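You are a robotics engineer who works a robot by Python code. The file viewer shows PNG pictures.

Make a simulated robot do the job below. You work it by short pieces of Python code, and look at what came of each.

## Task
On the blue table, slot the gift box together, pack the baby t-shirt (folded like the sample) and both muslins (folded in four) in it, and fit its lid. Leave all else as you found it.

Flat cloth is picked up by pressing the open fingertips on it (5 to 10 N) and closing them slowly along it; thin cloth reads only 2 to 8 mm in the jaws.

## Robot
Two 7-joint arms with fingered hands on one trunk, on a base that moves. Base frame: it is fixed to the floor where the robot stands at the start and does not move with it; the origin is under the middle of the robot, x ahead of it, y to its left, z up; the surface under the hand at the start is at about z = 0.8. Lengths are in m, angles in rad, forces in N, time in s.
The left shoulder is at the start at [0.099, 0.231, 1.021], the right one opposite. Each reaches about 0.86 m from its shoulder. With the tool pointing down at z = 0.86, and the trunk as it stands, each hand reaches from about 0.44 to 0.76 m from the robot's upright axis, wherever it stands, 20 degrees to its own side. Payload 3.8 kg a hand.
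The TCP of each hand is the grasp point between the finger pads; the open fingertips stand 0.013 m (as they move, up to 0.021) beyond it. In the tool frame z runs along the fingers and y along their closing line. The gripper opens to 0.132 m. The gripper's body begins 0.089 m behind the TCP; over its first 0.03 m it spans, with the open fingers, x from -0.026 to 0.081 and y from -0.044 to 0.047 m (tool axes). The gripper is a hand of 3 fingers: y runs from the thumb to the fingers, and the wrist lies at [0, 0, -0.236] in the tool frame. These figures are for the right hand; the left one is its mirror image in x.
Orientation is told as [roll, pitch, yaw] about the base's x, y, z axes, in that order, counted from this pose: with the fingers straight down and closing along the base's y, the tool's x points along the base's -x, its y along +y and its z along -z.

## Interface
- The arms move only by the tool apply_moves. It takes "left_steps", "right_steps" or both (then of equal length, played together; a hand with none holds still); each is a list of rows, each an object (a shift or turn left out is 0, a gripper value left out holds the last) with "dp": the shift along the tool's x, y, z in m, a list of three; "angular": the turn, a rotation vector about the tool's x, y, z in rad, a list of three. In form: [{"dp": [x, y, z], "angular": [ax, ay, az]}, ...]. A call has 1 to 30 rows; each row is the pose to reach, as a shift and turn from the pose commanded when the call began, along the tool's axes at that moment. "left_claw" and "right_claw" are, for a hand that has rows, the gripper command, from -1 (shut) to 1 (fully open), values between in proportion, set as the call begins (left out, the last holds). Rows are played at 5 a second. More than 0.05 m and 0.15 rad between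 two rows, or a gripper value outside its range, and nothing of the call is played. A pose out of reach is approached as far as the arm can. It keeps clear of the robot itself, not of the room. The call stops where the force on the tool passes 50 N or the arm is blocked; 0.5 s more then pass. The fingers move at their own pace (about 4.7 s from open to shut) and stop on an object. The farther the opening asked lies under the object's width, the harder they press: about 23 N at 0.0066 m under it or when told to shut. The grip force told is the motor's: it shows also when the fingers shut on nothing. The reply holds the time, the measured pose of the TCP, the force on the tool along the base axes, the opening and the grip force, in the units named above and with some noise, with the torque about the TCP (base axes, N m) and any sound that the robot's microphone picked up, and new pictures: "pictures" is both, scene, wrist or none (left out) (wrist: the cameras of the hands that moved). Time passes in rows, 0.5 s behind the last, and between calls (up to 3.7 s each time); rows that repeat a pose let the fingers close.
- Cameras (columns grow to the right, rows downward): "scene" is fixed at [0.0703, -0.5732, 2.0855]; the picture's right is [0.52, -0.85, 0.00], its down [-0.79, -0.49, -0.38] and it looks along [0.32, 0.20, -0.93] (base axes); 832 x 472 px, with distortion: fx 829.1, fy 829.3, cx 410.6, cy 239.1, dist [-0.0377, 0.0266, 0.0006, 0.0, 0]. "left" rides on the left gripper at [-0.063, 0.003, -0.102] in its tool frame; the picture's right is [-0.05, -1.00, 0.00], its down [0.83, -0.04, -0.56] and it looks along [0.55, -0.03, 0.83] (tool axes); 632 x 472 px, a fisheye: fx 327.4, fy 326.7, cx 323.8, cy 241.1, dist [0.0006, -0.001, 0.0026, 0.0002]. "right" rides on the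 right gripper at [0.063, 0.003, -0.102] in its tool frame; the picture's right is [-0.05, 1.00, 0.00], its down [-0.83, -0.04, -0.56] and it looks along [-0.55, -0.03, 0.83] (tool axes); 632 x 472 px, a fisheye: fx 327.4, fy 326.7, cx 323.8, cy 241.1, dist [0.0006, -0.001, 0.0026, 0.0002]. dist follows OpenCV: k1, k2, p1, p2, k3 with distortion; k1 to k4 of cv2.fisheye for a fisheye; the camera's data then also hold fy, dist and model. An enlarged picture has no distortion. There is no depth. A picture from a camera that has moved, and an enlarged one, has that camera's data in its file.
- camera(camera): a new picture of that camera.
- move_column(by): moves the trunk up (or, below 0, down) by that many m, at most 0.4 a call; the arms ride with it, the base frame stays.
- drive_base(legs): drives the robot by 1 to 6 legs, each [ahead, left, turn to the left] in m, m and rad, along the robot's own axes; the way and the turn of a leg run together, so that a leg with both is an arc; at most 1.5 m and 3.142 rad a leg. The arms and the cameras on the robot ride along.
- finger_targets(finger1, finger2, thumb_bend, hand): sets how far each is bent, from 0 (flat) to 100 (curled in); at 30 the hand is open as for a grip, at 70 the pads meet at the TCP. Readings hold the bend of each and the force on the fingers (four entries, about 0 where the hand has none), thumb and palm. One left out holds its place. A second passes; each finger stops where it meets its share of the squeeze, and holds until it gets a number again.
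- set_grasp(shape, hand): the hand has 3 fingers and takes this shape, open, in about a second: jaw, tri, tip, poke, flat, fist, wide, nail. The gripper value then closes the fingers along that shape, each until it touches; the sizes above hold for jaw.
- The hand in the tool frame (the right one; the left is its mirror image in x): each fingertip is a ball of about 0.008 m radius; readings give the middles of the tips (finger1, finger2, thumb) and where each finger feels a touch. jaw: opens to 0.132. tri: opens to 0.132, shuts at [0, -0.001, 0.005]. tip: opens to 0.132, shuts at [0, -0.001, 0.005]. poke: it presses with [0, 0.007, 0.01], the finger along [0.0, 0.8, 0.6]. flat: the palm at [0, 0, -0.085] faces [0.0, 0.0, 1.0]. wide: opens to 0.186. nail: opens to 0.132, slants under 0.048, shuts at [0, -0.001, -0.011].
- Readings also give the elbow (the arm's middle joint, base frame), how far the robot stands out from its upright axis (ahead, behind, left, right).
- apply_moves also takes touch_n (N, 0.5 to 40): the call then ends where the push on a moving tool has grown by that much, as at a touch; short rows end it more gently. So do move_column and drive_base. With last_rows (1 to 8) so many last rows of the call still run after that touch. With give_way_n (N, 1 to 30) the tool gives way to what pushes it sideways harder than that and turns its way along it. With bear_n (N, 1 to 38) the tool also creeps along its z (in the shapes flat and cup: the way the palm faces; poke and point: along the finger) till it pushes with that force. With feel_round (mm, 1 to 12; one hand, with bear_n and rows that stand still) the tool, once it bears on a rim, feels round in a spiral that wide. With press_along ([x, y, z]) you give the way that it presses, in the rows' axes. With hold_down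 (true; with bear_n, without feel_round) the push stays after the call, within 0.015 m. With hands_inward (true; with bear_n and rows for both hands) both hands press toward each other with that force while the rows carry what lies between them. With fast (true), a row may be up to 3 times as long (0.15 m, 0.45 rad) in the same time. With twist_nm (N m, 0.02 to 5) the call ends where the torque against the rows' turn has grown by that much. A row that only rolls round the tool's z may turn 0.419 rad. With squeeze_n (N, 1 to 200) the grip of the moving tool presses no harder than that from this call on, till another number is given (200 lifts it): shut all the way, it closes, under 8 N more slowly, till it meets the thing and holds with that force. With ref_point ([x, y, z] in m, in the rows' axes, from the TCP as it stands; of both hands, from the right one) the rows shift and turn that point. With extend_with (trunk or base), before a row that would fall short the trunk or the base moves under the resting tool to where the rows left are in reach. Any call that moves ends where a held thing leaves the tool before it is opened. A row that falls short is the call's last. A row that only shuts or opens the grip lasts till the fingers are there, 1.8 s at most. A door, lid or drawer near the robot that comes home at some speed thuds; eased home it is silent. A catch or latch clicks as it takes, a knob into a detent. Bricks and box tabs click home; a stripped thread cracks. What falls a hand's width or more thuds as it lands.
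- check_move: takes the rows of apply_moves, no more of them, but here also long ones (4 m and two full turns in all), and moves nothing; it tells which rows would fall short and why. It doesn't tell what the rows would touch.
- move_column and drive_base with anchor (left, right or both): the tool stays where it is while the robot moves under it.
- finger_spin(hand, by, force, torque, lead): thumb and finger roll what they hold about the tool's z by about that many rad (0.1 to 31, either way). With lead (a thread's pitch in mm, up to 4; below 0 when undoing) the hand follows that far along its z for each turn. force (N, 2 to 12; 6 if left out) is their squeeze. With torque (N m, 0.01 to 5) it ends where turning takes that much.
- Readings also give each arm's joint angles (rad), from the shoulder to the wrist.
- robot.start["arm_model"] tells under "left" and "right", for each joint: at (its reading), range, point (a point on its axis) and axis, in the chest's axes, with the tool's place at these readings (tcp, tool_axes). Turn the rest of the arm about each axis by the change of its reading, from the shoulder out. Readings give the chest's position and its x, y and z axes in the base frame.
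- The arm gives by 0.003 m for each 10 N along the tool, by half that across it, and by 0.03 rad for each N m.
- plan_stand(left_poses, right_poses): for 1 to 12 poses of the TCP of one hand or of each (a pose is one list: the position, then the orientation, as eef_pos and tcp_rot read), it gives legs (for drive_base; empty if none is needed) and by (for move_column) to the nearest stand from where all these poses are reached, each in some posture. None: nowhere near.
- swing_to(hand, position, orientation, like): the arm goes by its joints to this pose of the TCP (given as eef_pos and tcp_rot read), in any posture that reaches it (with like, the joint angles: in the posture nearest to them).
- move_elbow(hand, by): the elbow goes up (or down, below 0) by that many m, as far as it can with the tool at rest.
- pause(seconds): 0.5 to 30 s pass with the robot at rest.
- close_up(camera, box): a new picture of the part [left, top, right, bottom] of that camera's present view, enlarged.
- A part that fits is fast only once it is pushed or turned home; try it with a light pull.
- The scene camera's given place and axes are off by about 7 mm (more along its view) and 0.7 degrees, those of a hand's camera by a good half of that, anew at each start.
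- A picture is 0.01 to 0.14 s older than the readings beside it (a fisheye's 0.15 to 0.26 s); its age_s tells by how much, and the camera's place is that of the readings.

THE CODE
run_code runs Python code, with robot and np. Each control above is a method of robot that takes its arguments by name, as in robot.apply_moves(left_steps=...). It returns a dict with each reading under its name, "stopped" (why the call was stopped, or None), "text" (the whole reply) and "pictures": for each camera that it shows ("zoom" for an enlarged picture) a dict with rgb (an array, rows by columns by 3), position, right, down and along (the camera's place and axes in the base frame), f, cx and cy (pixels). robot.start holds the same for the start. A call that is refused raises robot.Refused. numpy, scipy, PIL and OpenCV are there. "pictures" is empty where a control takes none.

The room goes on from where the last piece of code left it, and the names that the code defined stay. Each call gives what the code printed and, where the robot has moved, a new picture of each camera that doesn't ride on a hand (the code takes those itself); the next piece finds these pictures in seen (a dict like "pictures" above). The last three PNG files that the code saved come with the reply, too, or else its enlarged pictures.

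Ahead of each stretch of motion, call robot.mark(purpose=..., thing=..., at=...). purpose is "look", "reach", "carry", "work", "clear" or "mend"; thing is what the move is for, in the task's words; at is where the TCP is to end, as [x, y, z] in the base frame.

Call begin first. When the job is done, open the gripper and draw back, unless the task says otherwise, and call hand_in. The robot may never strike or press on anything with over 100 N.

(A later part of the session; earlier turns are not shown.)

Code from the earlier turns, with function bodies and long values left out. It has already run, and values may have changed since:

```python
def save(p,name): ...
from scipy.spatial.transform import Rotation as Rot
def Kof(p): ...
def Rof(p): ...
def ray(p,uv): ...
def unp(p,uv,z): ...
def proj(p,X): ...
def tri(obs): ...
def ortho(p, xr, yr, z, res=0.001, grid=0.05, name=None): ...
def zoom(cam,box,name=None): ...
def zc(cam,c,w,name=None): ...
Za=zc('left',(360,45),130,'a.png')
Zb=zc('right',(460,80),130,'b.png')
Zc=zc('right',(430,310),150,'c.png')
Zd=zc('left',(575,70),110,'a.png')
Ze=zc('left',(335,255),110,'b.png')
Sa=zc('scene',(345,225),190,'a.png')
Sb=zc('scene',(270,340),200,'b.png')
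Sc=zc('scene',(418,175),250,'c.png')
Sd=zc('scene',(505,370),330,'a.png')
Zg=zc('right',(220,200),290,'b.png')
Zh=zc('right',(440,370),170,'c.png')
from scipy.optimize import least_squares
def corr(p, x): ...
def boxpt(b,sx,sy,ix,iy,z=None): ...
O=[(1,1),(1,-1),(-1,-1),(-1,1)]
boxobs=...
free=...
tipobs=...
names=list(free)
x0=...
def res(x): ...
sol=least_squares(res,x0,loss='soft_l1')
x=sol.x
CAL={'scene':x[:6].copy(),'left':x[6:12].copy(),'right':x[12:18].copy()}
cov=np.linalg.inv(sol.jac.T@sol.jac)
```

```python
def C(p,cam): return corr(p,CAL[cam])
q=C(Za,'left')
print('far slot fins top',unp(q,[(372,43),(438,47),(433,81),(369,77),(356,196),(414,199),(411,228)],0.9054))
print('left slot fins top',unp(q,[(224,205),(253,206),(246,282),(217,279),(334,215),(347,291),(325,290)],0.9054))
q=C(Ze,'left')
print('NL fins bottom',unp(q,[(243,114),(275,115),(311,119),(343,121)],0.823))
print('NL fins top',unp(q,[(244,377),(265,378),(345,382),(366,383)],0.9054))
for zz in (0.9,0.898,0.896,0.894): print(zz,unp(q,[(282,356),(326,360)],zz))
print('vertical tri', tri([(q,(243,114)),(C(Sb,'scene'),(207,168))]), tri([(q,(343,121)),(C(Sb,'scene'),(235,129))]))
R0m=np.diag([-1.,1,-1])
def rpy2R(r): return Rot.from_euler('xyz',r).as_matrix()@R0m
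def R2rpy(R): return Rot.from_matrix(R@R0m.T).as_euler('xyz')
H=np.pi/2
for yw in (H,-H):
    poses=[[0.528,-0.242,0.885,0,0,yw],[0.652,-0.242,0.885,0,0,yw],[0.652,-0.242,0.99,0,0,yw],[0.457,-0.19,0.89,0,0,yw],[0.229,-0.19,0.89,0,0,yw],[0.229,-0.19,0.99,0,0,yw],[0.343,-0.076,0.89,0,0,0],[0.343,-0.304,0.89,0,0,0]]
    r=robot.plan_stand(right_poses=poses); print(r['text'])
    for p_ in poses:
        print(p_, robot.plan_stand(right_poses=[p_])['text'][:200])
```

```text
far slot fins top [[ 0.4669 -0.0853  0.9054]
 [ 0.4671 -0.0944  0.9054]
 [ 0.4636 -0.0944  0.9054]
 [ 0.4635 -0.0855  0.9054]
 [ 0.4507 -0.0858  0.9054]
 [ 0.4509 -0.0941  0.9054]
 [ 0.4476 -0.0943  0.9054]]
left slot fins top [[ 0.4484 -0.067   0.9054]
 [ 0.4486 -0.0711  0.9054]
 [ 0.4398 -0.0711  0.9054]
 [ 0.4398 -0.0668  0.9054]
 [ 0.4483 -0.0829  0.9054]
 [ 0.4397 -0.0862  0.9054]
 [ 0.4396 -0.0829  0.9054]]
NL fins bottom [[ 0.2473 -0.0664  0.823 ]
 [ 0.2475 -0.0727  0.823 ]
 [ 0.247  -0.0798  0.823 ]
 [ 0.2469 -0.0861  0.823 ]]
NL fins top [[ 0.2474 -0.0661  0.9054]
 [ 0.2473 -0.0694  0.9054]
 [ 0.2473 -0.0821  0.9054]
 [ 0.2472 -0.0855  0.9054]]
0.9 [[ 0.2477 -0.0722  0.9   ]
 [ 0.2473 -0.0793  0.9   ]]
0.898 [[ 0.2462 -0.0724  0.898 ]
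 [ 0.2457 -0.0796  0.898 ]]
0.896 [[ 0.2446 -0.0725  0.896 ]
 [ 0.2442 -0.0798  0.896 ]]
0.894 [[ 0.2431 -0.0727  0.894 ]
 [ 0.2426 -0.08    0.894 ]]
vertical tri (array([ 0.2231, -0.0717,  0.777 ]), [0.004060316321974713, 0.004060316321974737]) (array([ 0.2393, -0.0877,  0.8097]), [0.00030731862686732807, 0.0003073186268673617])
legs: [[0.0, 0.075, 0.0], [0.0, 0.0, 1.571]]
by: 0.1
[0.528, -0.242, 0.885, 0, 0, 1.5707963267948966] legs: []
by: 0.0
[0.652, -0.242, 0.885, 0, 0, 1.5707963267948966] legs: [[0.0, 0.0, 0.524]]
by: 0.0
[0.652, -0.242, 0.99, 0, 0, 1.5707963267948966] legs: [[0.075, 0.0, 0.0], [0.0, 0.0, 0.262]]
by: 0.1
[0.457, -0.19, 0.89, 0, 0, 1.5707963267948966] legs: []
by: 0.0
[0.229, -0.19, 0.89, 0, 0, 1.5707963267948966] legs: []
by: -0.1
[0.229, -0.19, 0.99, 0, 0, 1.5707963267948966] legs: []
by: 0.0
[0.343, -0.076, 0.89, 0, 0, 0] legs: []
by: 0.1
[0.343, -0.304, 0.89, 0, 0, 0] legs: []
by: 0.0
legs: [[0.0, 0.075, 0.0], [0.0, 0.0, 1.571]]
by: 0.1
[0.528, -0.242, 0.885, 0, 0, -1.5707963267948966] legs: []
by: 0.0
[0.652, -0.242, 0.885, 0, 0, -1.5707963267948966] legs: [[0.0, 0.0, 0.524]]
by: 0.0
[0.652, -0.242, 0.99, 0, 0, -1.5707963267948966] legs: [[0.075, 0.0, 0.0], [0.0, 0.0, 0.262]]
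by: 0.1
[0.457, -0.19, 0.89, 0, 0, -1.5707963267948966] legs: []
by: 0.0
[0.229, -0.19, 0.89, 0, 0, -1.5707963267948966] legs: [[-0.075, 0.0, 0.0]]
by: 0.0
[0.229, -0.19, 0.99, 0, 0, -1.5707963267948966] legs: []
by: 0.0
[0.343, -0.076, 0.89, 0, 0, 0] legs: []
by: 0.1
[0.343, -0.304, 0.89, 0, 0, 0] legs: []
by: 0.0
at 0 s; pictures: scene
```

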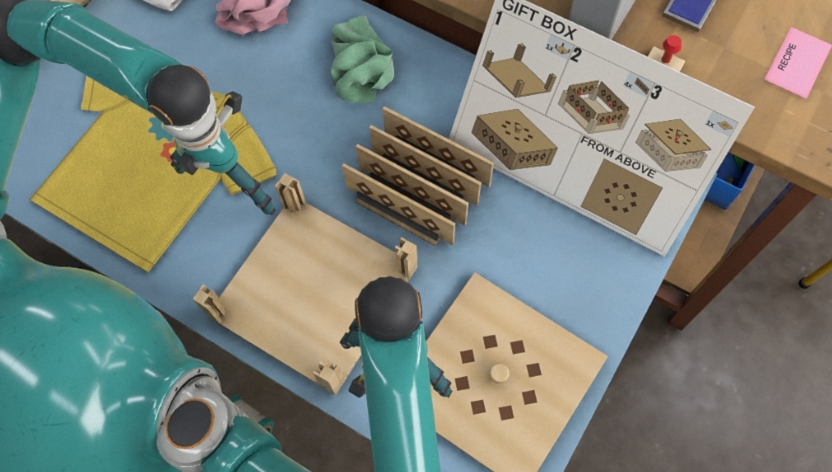

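```python
AM=robot.start['arm_model']
ST=dict(robot.start)
def upd(r):
    for k,v in r.items():
        if k not in ('pictures',): ST[k]=v
    return r
def chest():
    return np.array(ST['chest position']), np.array(ST['chest axes']).T
def rodr(a,t):
    K=np.array([[0,-a[2],a[1]],[a[2],0,-a[0]],[-a[1],a[0],0]])
    return np.eye(3)+np.sin(t)*K+(1-np.cos(t))*K@K
def fk(h,q,ch=None,full=False):
    m=AM[h]; cp,cR=ch or chest()
    R=np.eye(3); t=np.zeros(3); pts=[];axs=[]
    for i in range(7):
        a=np.array(m['axis'][i]); a=a/np.linalg.norm(a); p=np.array(m['point'][i])
        pts.append(cp+cR@(R@p+t)); axs.append(cR@R@a)
        Ri=rodr(a,q[i]-m['at'][i]); ti=p-Ri@p
        t=R@ti+t; R=R@Ri
    P=cp+cR@(R@np.array(m['tcp'])+t); RR=cR@R@np.array(m['tool_axes']).T
    return (P,RR,np.array(pts),np.array(axs)) if full else (P,RR)
def ik(h,P,R,q0,ch=None,it=60):
    q=np.array(q0,float); lim=np.array(AM[h]['range']); mid=lim.mean(1); half=(lim[:,1]-lim[:,0])/2
    for _ in range(it):
        p,r,pts,axs=fk(h,q,ch,True)
        e=np.r_[P-p,0.3*Rot.from_matrix(R@r.T).as_rotvec()]
        if np.linalg.norm(e)<2e-4: break
        J=np.r_[np.cross(axs,p-pts).T,0.3*axs.T]
        u=(q-mid)/half; w=1/(1+20*u**8)
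        Jw=J*w; dq=w*(J.T@np.linalg.solve(Jw@J.T+1e-4*np.eye(6),e))
        dq*=min(1,0.3/np.abs(dq).max())
        q=np.clip(q+dq,lim[:,0]+0.03,lim[:,1]-0.03)
    return q,np.linalg.norm(e)
for h in ('left','right'):
    P,R,pts,_=fk(h,ST[h+'_joint angles'],full=True); print(P,R2rpy(R),'\n',pts)
def pose(h): return np.array(ST[h+'_eef_pos']),rpy2R(ST[h+'_tcp_rot'])
def torows(h,poses):
    P0,Rr=CMD[h]
    return [{'dp':[float(v) for v in Rr.T@(P-P0)],'angular':[float(v) for v in Rot.from_matrix(Rr.T@R).as_rotvec()]} for P,R in poses]
CMD={h:pose(h) for h in ('left','right')}
def chk(**kw):
    a={h+'_steps':torows(h,[(np.array(p[:3]),rpy2R(p[3:])) for p in v]) for h,v in kw.items()}
    return robot.check_move(**a)['text']
for yw in (H,-H):
    print(yw)
    print(chk(right=[[0.4,-0.3,1.0,0,0,yw/2],[0.528,-0.242,0.99,0,0,yw],[0.528,-0.242,0.885,0,0,yw],[0.528,-0.242,0.99,0,0,yw],[0.229,-0.19,0.99,0,0,yw],[0.229,-0.19,0.89,0,0,yw],[0.457,-0.19,0.89,0,0,yw],[0.57,-0.242,0.885,0,0,yw],[0.61,-0.242,0.885,0,0,yw],[0.652,-0.242,0.885,0,0,yw]]))
```

```text
[ 0.3672 -0.0562  1.0309] [-0.0052 -0.0001 -0.0007] 
 [[ 0.0714  0.1738  0.9946]
 [ 0.0987  0.2313  1.0211]
 [ 0.1787  0.2419  1.0746]
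 [ 0.365   0.2376  1.2052]
 [ 0.3823  0.1445  1.2365]
 [ 0.3672 -0.055   1.2673]
 [ 0.3671 -0.0552  1.2123]]
[ 0.2761 -0.3988  1.0014] [ 0.0015 -0.0017  0.0029] 
 [[ 0.0714 -0.174   0.9946]
 [ 0.0617 -0.2399  1.0128]
 [ 0.0499 -0.3324  1.0383]
 [ 0.0462 -0.5466  1.1153]
 [ 0.1263 -0.5149  1.1654]
 [ 0.2757 -0.3991  1.2377]
 [ 0.2758 -0.399   1.1828]]
1.5707963267948966
right hand would fall short: row 6, 8, 9, 10 (row 6: joint 4 at its end (1 is at the shoulder); short by 0.054 m and 0.0 rad; another posture of the arm reaches the last pose; with extend_with the robot looks for a place from which the rows are in reach)
right fingertips at the last pose, as now bent (base frame): [[0.578, -0.254, 0.88], [0.578, -0.23, 0.88], [0.727, -0.242, 0.881]]
-1.5707963267948966
right hand would fall short: row 1, 2, 3, 4, 5, 6, 7, 8, 9, 10 (row 1: joint 7 at its end (1 is at the shoulder); short by 0.048 m and 0.244 rad; another posture of the arm reaches the last pose; with extend_with the robot looks for a place from which the rows are in reach)
right fingertips at the last pose, as now bent (base frame): [[0.726, -0.23, 0.88], [0.726, -0.254, 0.88], [0.577, -0.242, 0.881]]
at 0 s; pictures: scene
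```

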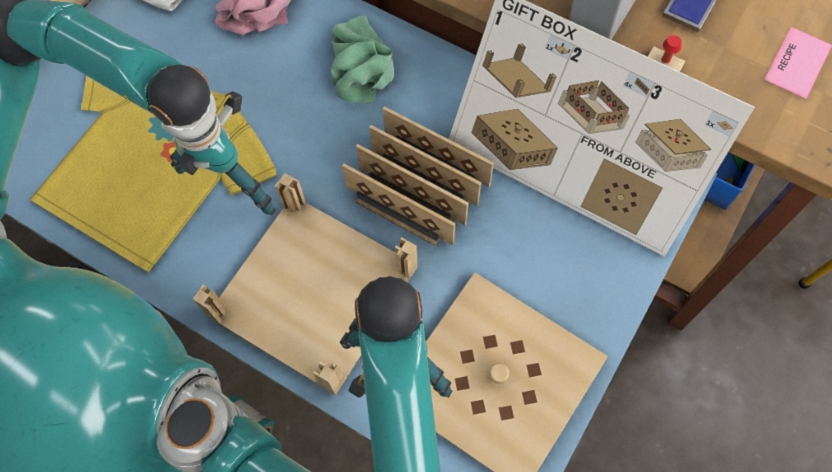

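```python
def interp(p0,p1,ds=0.04,da=0.12,n=None):
    P0,Ra=p0;P1,Rb=p1
    rv=Rot.from_matrix(Rb@Ra.T).as_rotvec()
    n=n or max(1,int(np.ceil(max(np.linalg.norm(P1-P0)/ds,np.linalg.norm(rv)/da))))
    return [(P0+(P1-P0)*i/n,Rot.from_rotvec(rv*i/n).as_matrix()@Ra) for i in range(1,n+1)]
def PR(p): return (np.array(p[:3],float),rpy2R(p[3:]))
def simpath(h,way,q=None,ch=None,start=None,verbose=True):
    q=np.array(ST[h+'_joint angles'] if q is None else q); cur=start or fk(h,q,ch); out=[]
    for w in way:
        w2=PR(w) if not isinstance(w,tuple) else w; em=0
        for P,R in interp(cur,w2):
            q,e=ik(h,P,R,q,ch); em=max(em,e)
        cur=w2; out.append((q.copy(),e,em))
        if verbose: print(np.round(w2[0],3),np.round(q,2),'err %.4f max %.4f'%(e,em),'elbow',np.round(fk(h,q,ch,True)[2][3],2))
    return out
cp,cR=chest()
for dx,dy in ((0,0),(-0.05,0),(0,-0.1),(0.0,0.1)):
    print(dx,dy)
    simpath('right',[[0.528,-0.242,0.99,0,0,H],[0.528,-0.242,0.885,0,0,H],[0.229,-0.19,0.99,0,0,H],[0.229,-0.19,0.89,0,0,H],[0.343,-0.304,0.89,0,0,0],[0.343,-0.076,0.89,0,0,0],[0.57,-0.242,0.885,0,0,H],[0.61,-0.242,0.885,0,0,H],[0.652,-0.242,0.885,0,0,H],[0.652,-0.242,0.96,0,0,H]],ch=(cp+[dx,dy,0],cR))
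print(chk(right=[[0.528,-0.242,0.99,0,0,H],[0.57,-0.242,0.885,0,0,H],[0.61,-0.242,0.885,0,0,H],[0.652,-0.242,0.885,0,0,H]]))
```

```text
0 0
[ 0.528 -0.242  0.99 ] [-0.76  2.54  1.84  1.39 -1.27  1.9   0.77] err 0.0022 max 0.0022 elbow [ 0.31 -0.42  1.12]
[ 0.528 -0.242  0.885] [-0.98  2.49  1.83  1.58 -1.36  1.69  0.83] err 0.0000 max 0.0000 elbow [ 0.31 -0.44  1.08]
[ 0.229 -0.19   0.99 ] [-0.68  2.29  2.24  2.4  -0.69  1.79  1.69] err 0.0000 max 0.0000 elbow [ 0.24 -0.48  1.14]
[ 0.229 -0.19   0.89 ] [-0.35  2.19  1.58  2.48 -0.89  1.44  1.58] err 0.0691 max 0.0691 elbow [ 0.21 -0.49  1.15]
[ 0.343 -0.304  0.89 ] [-0.53  1.93  1.45  2.29 -1.15  1.62  2.56] err 0.0000 max 0.0616 elbow [ 0.16 -0.54  1.1 ]
[ 0.343 -0.076  0.89 ] [-0.26  2.54  1.29  2.17 -0.95  1.24  2.97] err 0.0490 max 0.0490 elbow [ 0.27 -0.41  1.19]
[ 0.57  -0.242  0.885] [-0.81  2.54  1.57  1.36 -1.27  1.6   0.69] err 0.0246 max 0.0412 elbow [ 0.31 -0.42  1.1 ]
[ 0.61  -0.242  0.885] [-0.83  2.54  1.57  1.15 -1.28  1.62  0.58] err 0.0865 max 0.0865 elbow [ 0.31 -0.42  1.1 ]
[ 0.652 -0.242  0.885] [-0.84  2.54  1.57  0.94 -1.29  1.63  0.47] err 0.1571 max 0.1571 elbow [ 0.31 -0.42  1.1 ]
[ 0.652 -0.242  0.96 ] [-0.72  2.54  1.57  0.81 -1.27  1.77  0.43] err 0.1761 max 0.1761 elbow [ 0.31 -0.42  1.12]
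-0.05 0
[ 0.528 -0.242  0.99 ] [-0.62  2.54  1.57  1.13 -1.2   1.81  0.6 ] err 0.0664 max 0.0664 elbow [ 0.25 -0.41  1.14]
[ 0.528 -0.242  0.885] [-0.81  2.54  1.57  1.32 -1.27  1.6   0.67] err 0.0365 max 0.0520 elbow [ 0.26 -0.42  1.1 ]
[ 0.229 -0.19   0.99 ] [-0.5   2.27  1.92  2.27 -0.79  1.76  1.48] err 0.0000 max 0.0001 elbow [ 0.18 -0.48  1.15]
[ 0.229 -0.19   0.89 ] [-0.68  2.23  1.79  2.48 -1.04  1.53  1.52] err 0.0066 max 0.0066 elbow [ 0.19 -0.49  1.12]
[ 0.343 -0.304  0.89 ] [-0.73  2.04  1.59  2.11 -1.21  1.61  2.48] err 0.0000 max 0.0000 elbow [ 0.14 -0.52  1.1 ]
[ 0.343 -0.076  0.89 ] [-0.54  2.54  1.51  2.   -1.09  1.41  2.97] err 0.0631 max 0.0631 elbow [ 0.25 -0.41  1.15]
[ 0.57  -0.242  0.885] [-0.83  2.54  1.57  1.1  -1.28  1.62  0.56] err 0.1029 max 0.1029 elbow [ 0.26 -0.42  1.1 ]
[ 0.61  -0.242  0.885] [-0.84  2.54  1.57  0.9  -1.29  1.63  0.46] err 0.1710 max 0.1710 elbow [ 0.26 -0.42  1.1 ]
[ 0.652 -0.242  0.885] [-0.86  2.54  1.57  0.7  -1.3   1.64  0.36] err 0.2444 max 0.2444 elbow [ 0.27 -0.42  1.1 ]
[ 0.652 -0.242  0.96 ] [-0.74  2.54  1.57  0.58 -1.3   1.77  0.32] err 0.2624 max 0.2624 elbow [ 0.26 -0.42  1.12]
0 -0.1
[ 0.528 -0.242  0.99 ] [-0.55  2.54  1.57  1.38 -1.1   1.74  0.92] err 0.0944 max 0.0944 elbow [ 0.3  -0.51  1.15]
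[ 0.528 -0.242  0.885] [-0.75  2.54  1.57  1.55 -1.22  1.55  0.99] err 0.0785 max 0.0855 elbow [ 0.31 -0.52  1.12]
[ 0.229 -0.19   0.99 ] [-0.03  2.54  1.57  2.26 -0.6   1.46  1.63] err 0.0159 max 0.0546 elbow [ 0.23 -0.5   1.23]
[ 0.229 -0.19   0.89 ] [-0.29  2.54  1.57  2.48 -0.9   1.25  1.82] err 0.0369 max 0.0369 elbow [ 0.27 -0.5   1.2 ]
[ 0.343 -0.304  0.89 ] [ 0.03  2.31  0.91  2.31 -0.97  1.31  2.75] err 0.0000 max 0.0235 elbow [ 0.21 -0.56  1.19]
[ 0.343 -0.076  0.89 ] [-0.21  2.54  1.28  2.04 -0.89  1.14  2.97] err 0.1574 max 0.1574 elbow [ 0.26 -0.51  1.2 ]
[ 0.57  -0.242  0.885] [-0.77  2.54  1.57  1.38 -1.24  1.57  0.88] err 0.1235 max 0.1545 elbow [ 0.31 -0.52  1.11]
[ 0.61  -0.242  0.885] [-0.79  2.54  1.57  1.21 -1.25  1.58  0.79] err 0.1721 max 0.1721 elbow [ 0.31 -0.52  1.11]
[ 0.652 -0.242  0.885] [-0.8   2.54  1.57  1.04 -1.26  1.6   0.7 ] err 0.2279 max 0.2279 elbow [ 0.31 -0.52  1.11]
[ 0.652 -0.242  0.96 ] [-0.68  2.54  1.57  0.92 -1.22  1.73  0.65] err 0.2397 max 0.2397 elbow [ 0.31 -0.52  1.13]
0.0 0.1
[ 0.528 -0.242  0.99 ] [-0.9   2.39  1.98  1.33 -1.38  1.98  0.55] err 0.0002 max 0.0012 elbow [ 0.28 -0.36  1.1 ]
[ 0.528 -0.242  0.885] [-1.1   2.31  1.92  1.53 -1.4   1.71  0.59] err 0.0000 max 0.0000 elbow [ 0.27 -0.38  1.07]
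[ 0.229 -0.19   0.99 ] [-0.91  1.83  2.36  2.41 -0.71  1.89  1.23] err 0.0001 max 0.0001 elbow [ 0.12 -0.44  1.11]
[ 0.229 -0.19   0.89 ] [-0.41  1.71  1.59  2.48 -0.94  1.7   1.19] err 0.0642 max 0.0642 elbow [ 0.1  -0.46  1.07]
[ 0.343 -0.304  0.89 ] [-0.6   1.7   1.46  2.16 -1.24  1.72  2.21] err 0.0000 max 0.0524 elbow [ 0.09 -0.46  1.07]
[ 0.343 -0.076  0.89 ] [-0.51  2.34  1.5   2.28 -1.08  1.46  2.93] err 0.0000 max 0.0000 elbow [ 0.26 -0.36  1.15]
[ 0.57  -0.242  0.885] [-0.85  2.42  1.56  1.3  -1.29  1.62  0.47] err 0.0000 max 0.0001 elbow [ 0.29 -0.35  1.1 ]
[ 0.61  -0.242  0.885] [-0.87  2.54  1.57  1.04 -1.3   1.64  0.35] err 0.0172 max 0.0172 elbow [ 0.32 -0.32  1.09]
[ 0.652 -0.242  0.885] [-0.88  2.54  1.57  0.76 -1.32  1.66  0.22] err 0.1112 max 0.1112 elbow [ 0.32 -0.32  1.09]
[ 0.652 -0.242  0.96 ] [-0.75  2.54  1.57  0.61 -1.33  1.81  0.16] err 0.1403 max 0.1403 elbow [ 0.31 -0.32  1.12]
right hand would fall short: row 2, 3, 4 (row 2: joint 2 at its end (1 is at the shoulder); short by 0.025 m and 0.0 rad; another posture of the arm reaches the last pose; with extend_with the robot looks for a place from which the rows are in reach)
right fingertips at the last pose, as now bent (base frame): [[0.578, -0.254, 0.88], [0.578, -0.23, 0.88], [0.727, -0.242, 0.881]]
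at 0 s; pictures: scene
```

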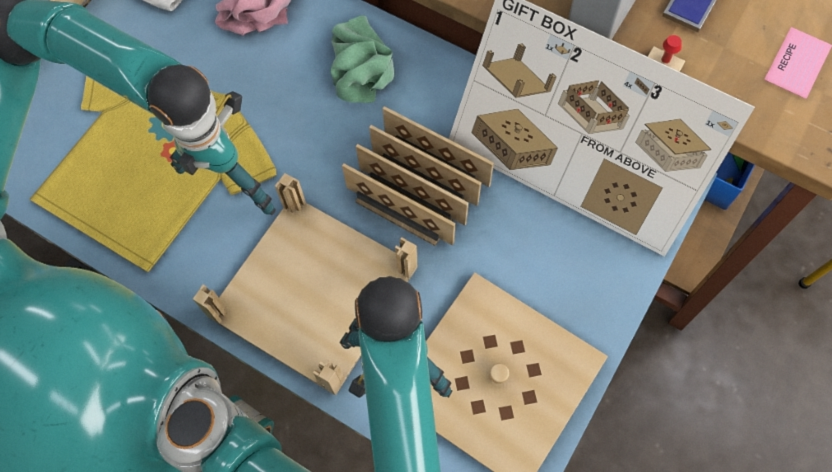

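```python
rng=np.random.default_rng(0)
def allik(h,p,ch=None,n=40):
    lim=np.array(AM[h]['range']); out=[]
    P,R=PR(p)
    for _ in range(n):
        q,e=ik(h,P,R,lim[:,0]+rng.random(7)*(lim[:,1]-lim[:,0]),ch,it=80)
        if e<1e-3: out.append(q)
    return out
for p_ in ([0.528,-0.242,0.885,0,0,H],[0.528,-0.242,0.885,0,0,-H],[0.61,-0.242,0.885,0,0,H],[0.652,-0.242,0.885,0,0,H]):
    s=allik('right',p_); print(p_,len(s))
    for q in sorted(s,key=lambda q:q[0])[::max(1,len(s)//8)]: print('   ',np.round(q,2),np.round(fk('right',q,None,True)[2][3],2))
```

```text
[0.528, -0.242, 0.885, 0, 0, 1.5707963267948966] 26
    [-1.12  2.52  2.03  1.58 -1.44  1.77  0.84] [ 0.31 -0.44  1.06]
    [-0.66  2.48  1.39  1.58 -1.18  1.51  0.77] [ 0.3  -0.43  1.13]
    [-0.39  2.54  1.01  1.58 -1.    1.37  0.7 ] [ 0.29 -0.41  1.17]
    [ 1.76  1.2  -0.7   1.75  1.61 -1.98 -2.19] [ 0.35 -0.45  1.  ]
    [ 1.96  1.31 -1.03  1.76  1.73 -1.79 -2.21] [ 0.33 -0.46  1.05]
    [ 2.25 -0.3   1.43  1.77 -1.58 -1.98  2.15] [ 0.35 -0.03  1.  ]
    [ 2.38 -0.3   1.61  1.77  1.48  1.86 -0.98] [ 0.35 -0.02  1.04]
    [ 2.69  1.33 -2.05  1.76 -1.1   1.36  0.8 ] [ 0.3  -0.43  1.17]
    [ 2.84 -0.14  2.26  1.76  1.13  1.38 -0.86] [ 0.31 -0.04  1.16]
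[0.528, -0.242, 0.885, 0, 0, -1.5707963267948966] 27
    [-1.12  2.52  2.03  1.58  1.7  -1.77  0.84] [ 0.31 -0.44  1.06]
    [-0.39  2.54  1.01  1.58  2.14 -1.37  0.7 ] [ 0.29 -0.41  1.17]
    [ 1.76  1.2  -0.7   1.75  1.61 -1.98  0.95] [ 0.35 -0.45  1.  ]
    [ 1.82  1.25 -0.81  1.75  1.66 -1.91  0.95] [ 0.34 -0.45  1.02]
    [ 2.25 -0.3   1.43  1.76 -1.58 -1.98 -0.99] [ 0.35 -0.03  1.  ]
    [ 2.26 -0.3   1.44  1.77  1.55  1.97  2.15] [ 0.35 -0.03  1.01]
    [ 2.3   1.37 -1.5   1.77 -1.27  1.58 -2.26] [ 0.32 -0.45  1.11]
    [ 2.7   1.33 -2.05  1.76 -1.1   1.36 -2.35] [ 0.3  -0.43  1.17]
    [ 2.81  1.28 -2.22  1.76  2.11 -1.29  0.75] [ 0.3  -0.42  1.19]
[0.61, -0.242, 0.885, 0, 0, 1.5707963267948966] 29
    [ 1.87  1.03 -0.77  1.35 -1.71  1.98  0.7 ] [ 0.38 -0.4   1.01]
    [ 1.88  1.03 -0.77  1.35  1.44 -1.98 -2.44] [ 0.38 -0.4   1.01]
    [ 2.01  1.11 -1.04  1.35 -1.54  1.83  0.71] [ 0.37 -0.41  1.04]
    [ 2.17  1.16 -1.33  1.36 -1.39  1.7   0.7 ] [ 0.37 -0.41  1.08]
    [ 2.21 -0.12  1.4   1.36  1.72  1.97 -0.74] [ 0.39 -0.08  1.01]
    [ 2.22 -0.12  1.41  1.36 -1.43 -1.97  2.4 ] [ 0.39 -0.08  1.01]
    [ 2.25 -0.12  1.47  1.36  1.67  1.93 -0.74] [ 0.38 -0.07  1.02]
    [ 2.35  1.17 -1.64  1.36 -1.24  1.56  0.66] [ 0.36 -0.4   1.11]
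    [ 2.46 -0.11  1.81  1.36 -1.71 -1.72  2.41] [ 0.37 -0.07  1.07]
    [ 2.6  -0.06  2.05  1.35  1.26  1.56 -0.7 ] [ 0.36 -0.07  1.11]
[0.652, -0.242, 0.885, 0, 0, 1.5707963267948966] 18
    [ 1.94  0.91 -0.76  1.08 -1.84  1.98  0.54] [ 0.4  -0.36  1.01]
    [ 1.94  0.91 -0.77  1.08  1.31 -1.97 -2.6 ] [ 0.4  -0.36  1.01]
    [ 2.06  0.99 -1.06  1.09 -1.61  1.84  0.56] [ 0.39 -0.37  1.04]
    [ 2.18  0.01  1.33  1.09  1.85  1.98 -0.57] [ 0.4  -0.12  1.01]
    [ 2.18  0.01  1.33  1.09 -1.29 -1.98  2.57] [ 0.4  -0.12  1.01]
    [ 2.25 -0.    1.48  1.09 -1.41 -1.9   2.55] [ 0.4  -0.11  1.03]
    [ 2.4   1.03 -1.78  1.09 -1.15  1.53  0.51] [ 0.38 -0.36  1.12]
    [ 2.54  0.06  2.07  1.09  1.24  1.58 -0.56] [ 0.39 -0.11  1.11]
    [ 2.69  0.88 -2.47  1.08 -0.63  1.29  0.31] [ 0.37 -0.31  1.18]
at 0 s; pictures: none, as the robot has not moved
```

```python
def chat(dx,dy,th=0,dz=0):
    cp,cR=CH0; Rz=Rot.from_euler('z',th).as_matrix()
    return (Rz@cp+[dx,dy,dz],Rz@cR)
CH0=chest()
q2=np.array([2.3,1.3,-1.5,1.6,-1.27,1.7,0.75])
seq=[[0.528,-0.242,0.96,0,0,H],[0.528,-0.242,0.885,0,0,H],[0.51,-0.23,0.99,0,0,H],[0.229,-0.19,0.99,0,0,H],[0.229,-0.19,0.89,0,0,H],[0.229,-0.19,0.95,0,0,H],
[0.57,-0.242,0.95,0,0,H],[0.57,-0.242,0.885,0,0,H],[0.55,-0.242,0.99,0,0,H],[0.343,-0.076,0.99,0,0,0],[0.343,-0.076,0.89,0,0,0],
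[0.61,-0.242,0.885,0,0,H],[0.58,-0.242,0.99,0,0,H],[0.343,-0.304,0.99,0,0,0],[0.343,-0.304,0.89,0,0,0],[0.652,-0.242,0.93,0,0,H],[0.652,-0.242,0.885,0,0,H],[0.652,-0.242,0.93,0,0,H],[0.457,-0.19,0.99,0,0,H],[0.457,-0.19,0.89,0,0,H]]
import time
for dx,dy in ((-0.06,0),(-0.07,0),(-0.05,0.05),(-0.04,0.1),(-0.03,0.15),(0,0.2),(-0.04,-0.06),(-0.02,-0.1),(0,-0.14)):
    ch=chat(dx,dy); q,e=ik('right',*PR(seq[0]),q2,ch)
    o=simpath('right',seq,q,ch,verbose=False)
    print(dx,dy,[round(a[1]*1000) for a in o],'q4',round(max(a[0][3] for a in o),2),round(min(a[0][3] for a in o),2))
```

```text
-0.06 0 [0, 0, 0, 0, 35, 0, 0, 0, 0, 0, 0, 0, 0, 0, 0, 5, 5, 5, 0, 0] q4 2.48 0.06
-0.07 0 [0, 0, 0, 0, 25, 0, 0, 0, 0, 0, 0, 0, 0, 0, 0, 13, 5, 13, 0, 0] q4 2.48 0.19
-0.05 0.05 [0, 0, 0, 0, 45, 2, 0, 0, 0, 0, 0, 0, 0, 0, 0, 0, 0, 0, 0, 0] q4 2.48 0.29
-0.04 0.1 [0, 0, 0, 0, 56, 0, 41, 17, 22, 0, 0, 107, 88, 0, 0, 235, 222, 235, 0, 0] q4 2.48 0.63
-0.03 0.15 [0, 0, 0, 0, 46, 0, 2, 0, 0, 0, 0, 75, 57, 1, 0, 224, 210, 224, 0, 0] q4 2.48 0.54
0 0.2 [0, 0, 0, 0, 35, 0, 0, 0, 0, 0, 0, 0, 0, 0, 0, 0, 0, 0, 0, 0] q4 2.48 0.63
-0.04 -0.06 [0, 0, 0, 0, 33, 0, 0, 0, 0, 1, 7, 0, 0, 0, 0, 0, 0, 0, 0, 0] q4 2.48 0.57
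-0.02 -0.1 [0, 0, 0, 0, 27, 0, 0, 0, 0, 23, 28, 0, 0, 0, 0, 0, 0, 0, 0, 0] q4 2.48 0.77
0 -0.14 [0, 0, 0, 0, 13, 0, 0, 0, 0, 41, 46, 0, 0, 0, 0, 0, 0, 0, 0, 0] q4 2.48 0.88
at 0 s; pictures: none, as the robot has not moved
```

```python
def feas(h,p,ch,q0):
    best=9
    for qq in q0:
        q,e=ik(h,*PR(p),qq,ch,it=100); best=min(best,e)
        if e<1e-3: return q
    return None
seeds=[q2,np.array([1.6,1.5,-1.2,2.3,-1.0,1.6,1.3]),np.array([2.3,1.7,-1.8,2.3,-1.0,1.6,1.0]),np.array([2.3,1.1,-1.5,0.9,-1.3,1.7,0.3])]
for dy in (-0.2,-0.15,-0.1,0,0.1,0.15,0.2,0.25,0.3):
    row=[]
    for dx in (0.02,0,-0.03,-0.06,-0.09,-0.12):
        ch=chat(dx,dy)
        a=feas('right',[0.229,-0.19,0.89,0,0,H],ch,seeds); b=feas('right',[0.652,-0.242,0.92,0,0,H],ch,seeds)
        row.append('%s/%s'%('--- ' if a is None else '%.2f'%a[3],'--- ' if b is None else '%.2f'%b[3]))
    print(dy,row)
```

```text
-0.2 ['2.38/0.93', '2.35/0.74', '2.30/--- ', '2.23/--- ', '2.16/--- ', '2.09/--- ']
-0.15 ['--- /1.05', '2.48/0.89', '2.43/0.53', '2.36/--- ', '2.29/--- ', '2.21/--- ']
-0.1 ['--- /1.12', '--- /0.97', '--- /0.68', '2.47/--- ', '2.39/--- ', '2.31/--- ']
0 ['--- /1.17', '--- /1.03', '--- /0.76', '--- /--- ', '--- /--- ', '2.42/--- ']
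0.1 ['--- /1.10', '--- /0.95', '--- /0.64', '--- /--- ', '2.48/--- ', '2.41/--- ']
0.15 ['--- /1.01', '--- /0.84', '--- /0.43', '--- /--- ', '2.45/--- ', '2.36/--- ']
0.2 ['--- /0.87', '--- /0.66', '--- /--- ', '2.44/--- ', '2.36/--- ', '2.28/--- ']
0.25 ['--- /0.64', '--- /--- ', '2.39/--- ', '2.33/--- ', '2.25/--- ', '2.17/--- ']
0.3 ['--- /--- ', '--- /--- ', '--- /--- ', '2.19/--- ', '2.12/--- ', '2.05/--- ']
at 0 s; pictures: none, as the robot has not moved
```

```python
Zi=zc('right',(600,350),70,'a.png')
Zj=zc('scene',(200,20),200,'b.png')
Zk=zc('scene',(360,60),200,'c.png')
print(proj(Zi,[[0.72,0.42,0.82],[0.76,0.23,0.82]]))
```

```text
[[830.3585 285.0065]
 [353.1983 343.1554]]
at 0 s; pictures: a.png, b.png, c.png
```

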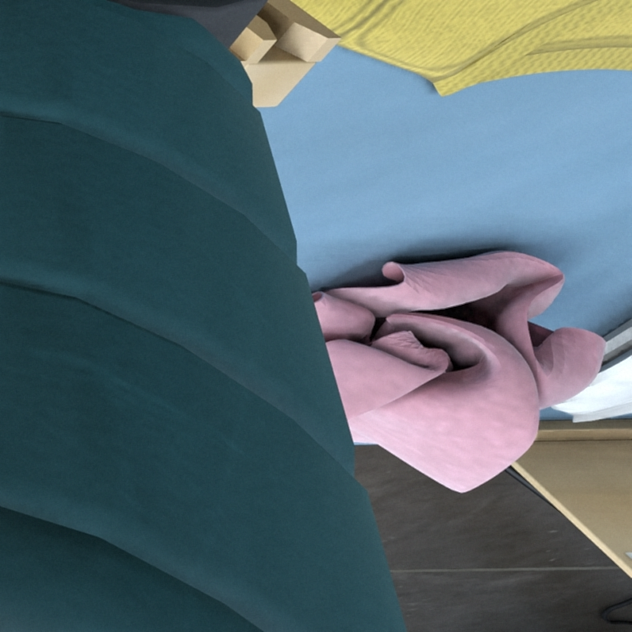

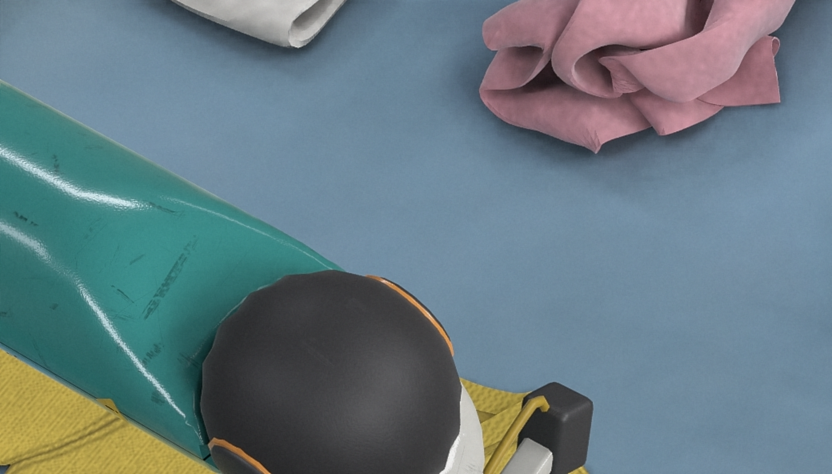

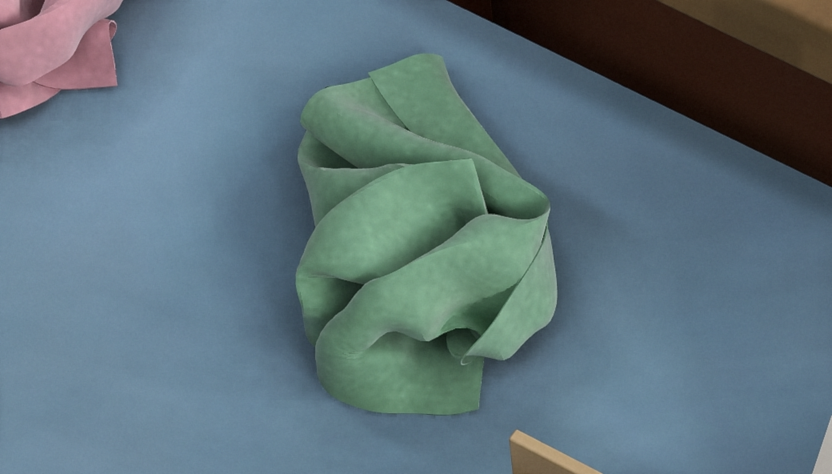

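```python
from scipy.interpolate import PchipInterpolator
def smooth(start,way,ds=0.04,da=0.12,n=None,ease=True):
    ps=[start]+[PR(w) if not isinstance(w,tuple) else w for w in way]
    seg=[max(np.linalg.norm(b[0]-a[0])/ds,np.linalg.norm(Rot.from_matrix(b[1]@a[1].T).as_rotvec())/da,1e-3) for a,b in zip(ps,ps[1:])]
    s=np.r_[0,np.cumsum(seg)]
    f=PchipInterpolator(s,np.array([p[0] for p in ps]))
    def at(u):
        i=min(np.searchsorted(s,u,side='right')-1,len(seg)-1); t=(u-s[i])/seg[i]
        rv=Rot.from_matrix(ps[i+1][1]@ps[i][1].T).as_rotvec()
        return (f(u),Rot.from_rotvec(rv*t).as_matrix()@ps[i][1])
    N=n or max(1,int(np.ceil(s[-1]))+(1 if s[-1]>3 and ease else 0))
    while True:
        w=np.ones(N)
        if ease and N>3: w[0]=w[-1]=0.55
        us=np.cumsum(w)/w.sum()*s[-1]
        out=[at(u) for u in us]
        al=[start]+out
        ok=all(np.linalg.norm(b[0]-a[0])<0.0495 and np.linalg.norm(Rot.from_matrix(b[1]@a[1].T).as_rotvec())<0.148 for a,b in zip(al,al[1:]))
        if ok or n: return out
        N+=1
def brief(r,hs=('left','right')):
    s='t %.1f stopped %s'%(r['t'],r['stopped'])
    for h in hs:
        s+='\n %s %s %s F%s T%s gap %.4f grip %.1f q%s'%(h,r[h+'_eef_pos'],r[h+'_tcp_rot'],r[h+'_force'],r[h+'_torque'],r[h+'_finger_gap'],r[h+'_grip_force'],np.round(r[h+'_joint angles'],2))
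    known=('t:','left_','right_','trunk','robot x','stands','chest','at ')
    ex=[l for l in r['text'].split('\n') if l and not l.startswith(known)]
    print(s+('\n '+'\n '.join(ex) if ex else ''))
def sync(h=None):
    for k in ([h] if h else ('left','right')): CMD[k]=pose(k)
def claw(gap): return float(np.clip(gap/0.066-1,-1,1))
def play(paths,quiet=False,**kw):
    N=len(next(iter(paths.values()))); r=None
    for i in range(0,N,30):
        a={h+'_steps':torows(h,p[i:i+30]) for h,p in paths.items()}
        r=upd(robot.apply_moves(**a,**kw))
        for h,p in paths.items():
            tgt=p[i:i+30][-1]; m=pose(h)
            near=np.linalg.norm(m[0]-tgt[0])<0.004 and np.linalg.norm(Rot.from_matrix(m[1]@tgt[1].T).as_rotvec())<0.03
            CMD[h]=tgt if (near and not r['stopped'] and 'bear_n' not in kw) else m
        if r['stopped']: break
    if not quiet: brief(r,tuple(paths))
    return r
def mkpaths(left=None,right=None,ds=0.04,da=0.12,hold=0,n=None):
    W={h:w for h,w in (('left',left),('right',right)) if w is not None}
    N=n or max(len(smooth(CMD[h],w,ds,da)) for h,w in W.items())
    paths={h:smooth(CMD[h],w,ds,da,n=N) for h,w in W.items()}
    for h in paths: paths[h]+= [paths[h][-1]]*hold
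    return paths
def go(left=None,right=None,ds=0.04,da=0.12,hold=0,n=None,check=True,**kw):
    paths=mkpaths(left,right,ds,da,hold,n)
    if check:
        N=len(next(iter(paths.values()))); idx=list(range(N)) if N<=30 else list(np.linspace(0,N-1,30).round().astype(int))
        t=robot.check_move(**{h+'_steps':torows(h,[p[i] for i in idx]) for h,p in paths.items()})['text']
        if 'fall short' in t: raise RuntimeError(t)
    return play(paths,**kw)
def cam(c,name=None):
    p=robot.camera(camera=c)['pictures'][c]
    if name: save(p,name)
    return p
robot.mark(purpose='clear',thing='gift box',at=[0.36,0.13,1.0])
r=go(left=[[0.36,0.13,1.0,0,0,H]])
L1=cam('left','a.png')
```

```text
t 3.5 stopped None
 left [0.3598, 0.1298, 1.0002] [-0.001, 0.004, 1.569] F[0.0, -0.3, 0.2] T[0.04, 0.0, 0.01] gap 0.1320 grip 0.2 q[ 2.68  1.29 -1.39  2.13 -0.89  1.67  1.45]
 left joints allow a turn about the tool's z of: [4.712, -1.571]
at 4 s; pictures: scene, a.png
```

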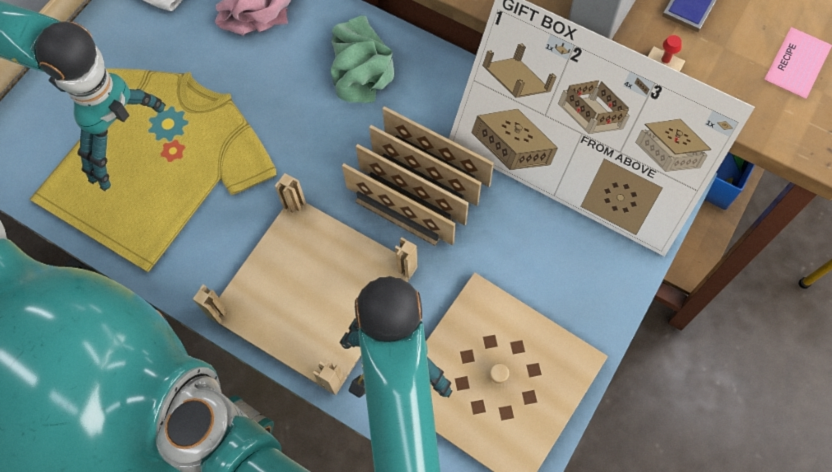

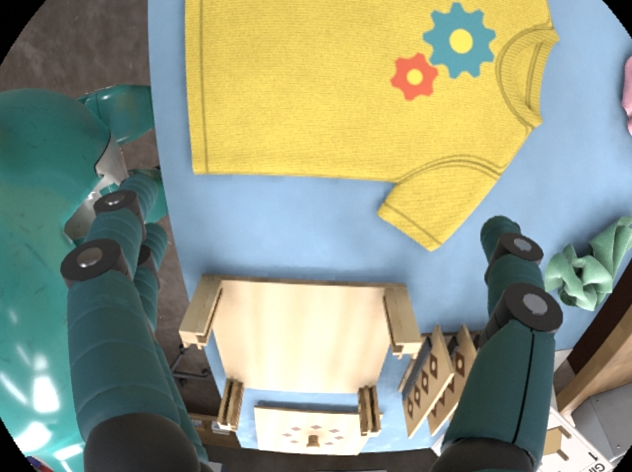

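```python
La=zc('left',(215,360),130,'a.png')
Lb=zc('left',(400,365),130,'b.png')
S1=cam('scene')
Sshirt=zc('scene',(160,170),360)
tgt=[0.49,-0.25,1.0,0,0,H]
q,e=ik('right',*PR(tgt),[2.35,1.3,-1.5,1.6,-1.1,1.7,0.8]); print(q,e,fk('right',q,None,True)[2][3])
robot.mark(purpose='reach',thing='gift box panel',at=[0.528,-0.242,0.885])
r=upd(robot.swing_to(hand='right',position=tgt[:3],orientation=tgt[3:],like=[float(v) for v in q])); sync('right'); brief(r)
print(r['chest position'],r['robot x, y, heading'])
R1=cam('right','c.png')
```

```text
[ 2.5501  1.4266 -1.4865  1.7354 -1.1113  1.81    0.8965] 1.9995201004192027e-06 [ 0.2907 -0.4569  1.1531]
t 11.2 stopped None
 left [0.3599, 0.1298, 0.9998] [-0.002, 0.003, 1.567] F[-0.1, 0.2, 0.1] T[-0.04, -0.02, 0.0] gap 0.1320 grip 0.2 q[ 2.7   1.3  -1.42  2.13 -0.89  1.66  1.44]
 right [0.4902, -0.25, 0.9995] [0.0, -0.002, 1.571] F[0.1, -0.1, 0.6] T[0.01, 0.01, -0.01] gap 0.1320 grip 0.0 q[ 2.58  1.43 -1.52  1.74 -1.1   1.8   0.89]
[0.0546, 0.0001, 1.0058] [-0.0011, -0.0018, 0.001]
at 11 s; pictures: scene, a.png, b.png, c.png
```

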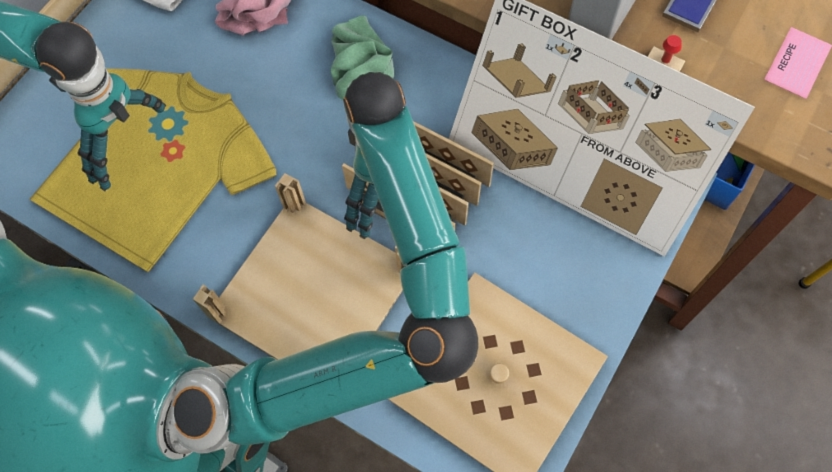

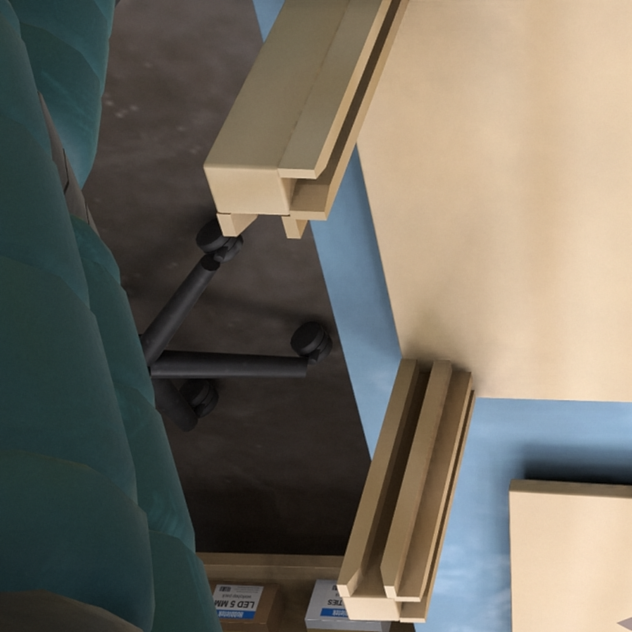

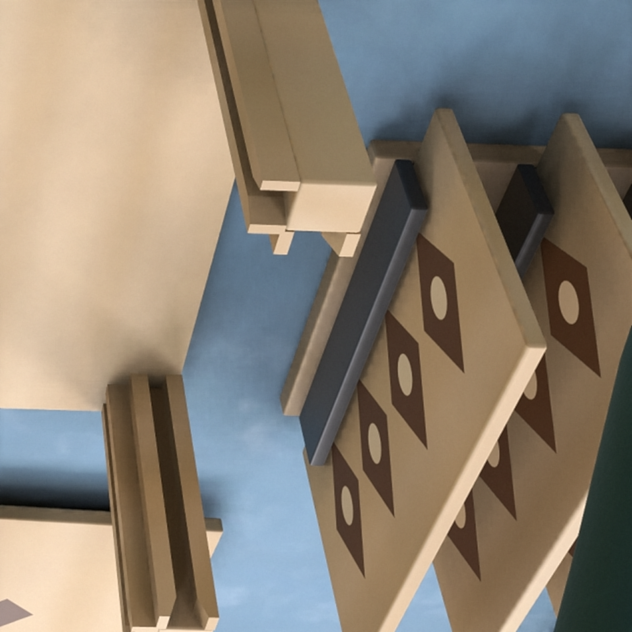

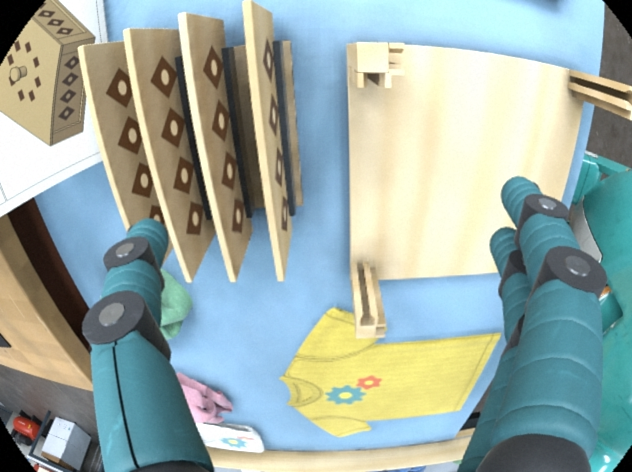

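```python
Ra=zc('right',(375,65),90,'a.png')
Rb=zc('right',(368,305),90,'b.png')
Rs=zc('right',(225,420),110,'c.png')
```

```text
at 11 s; pictures: a.png, b.png, c.png
```

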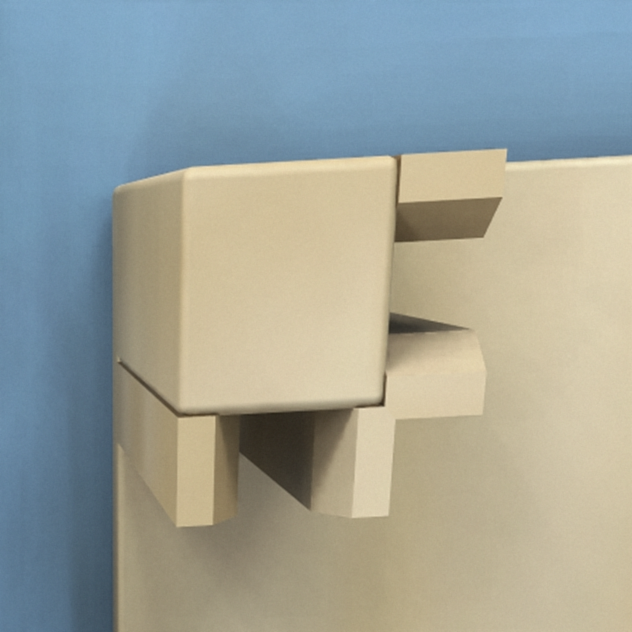

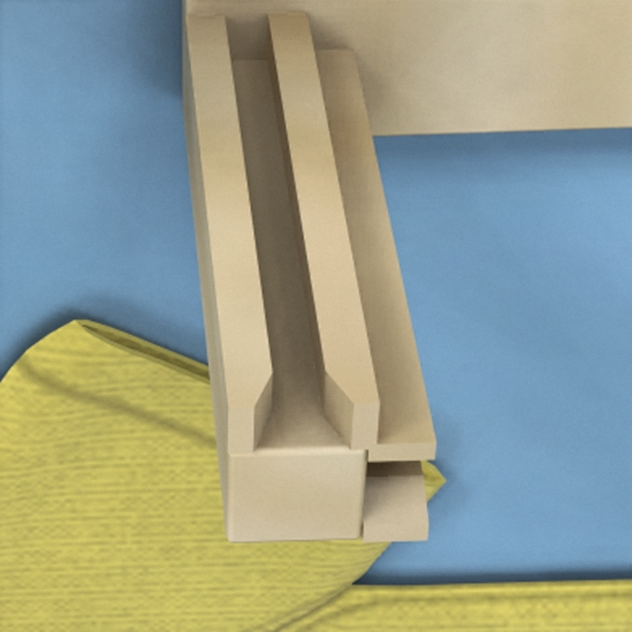

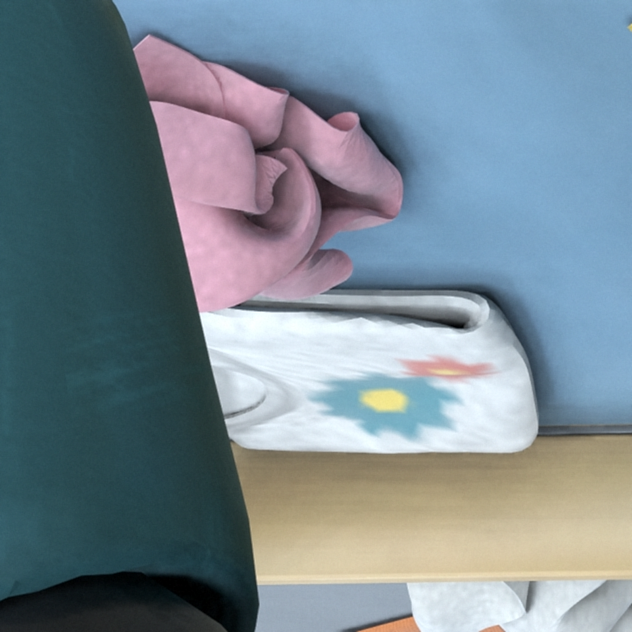

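```python
Rc=zc('right',(205,40),150,'a.png')
Rd=zc('right',(235,245),130,'b.png')
Re=zc('right',(590,95),80,'c.png')
```

```text
at 11 s; pictures: a.png, b.png, c.png
```

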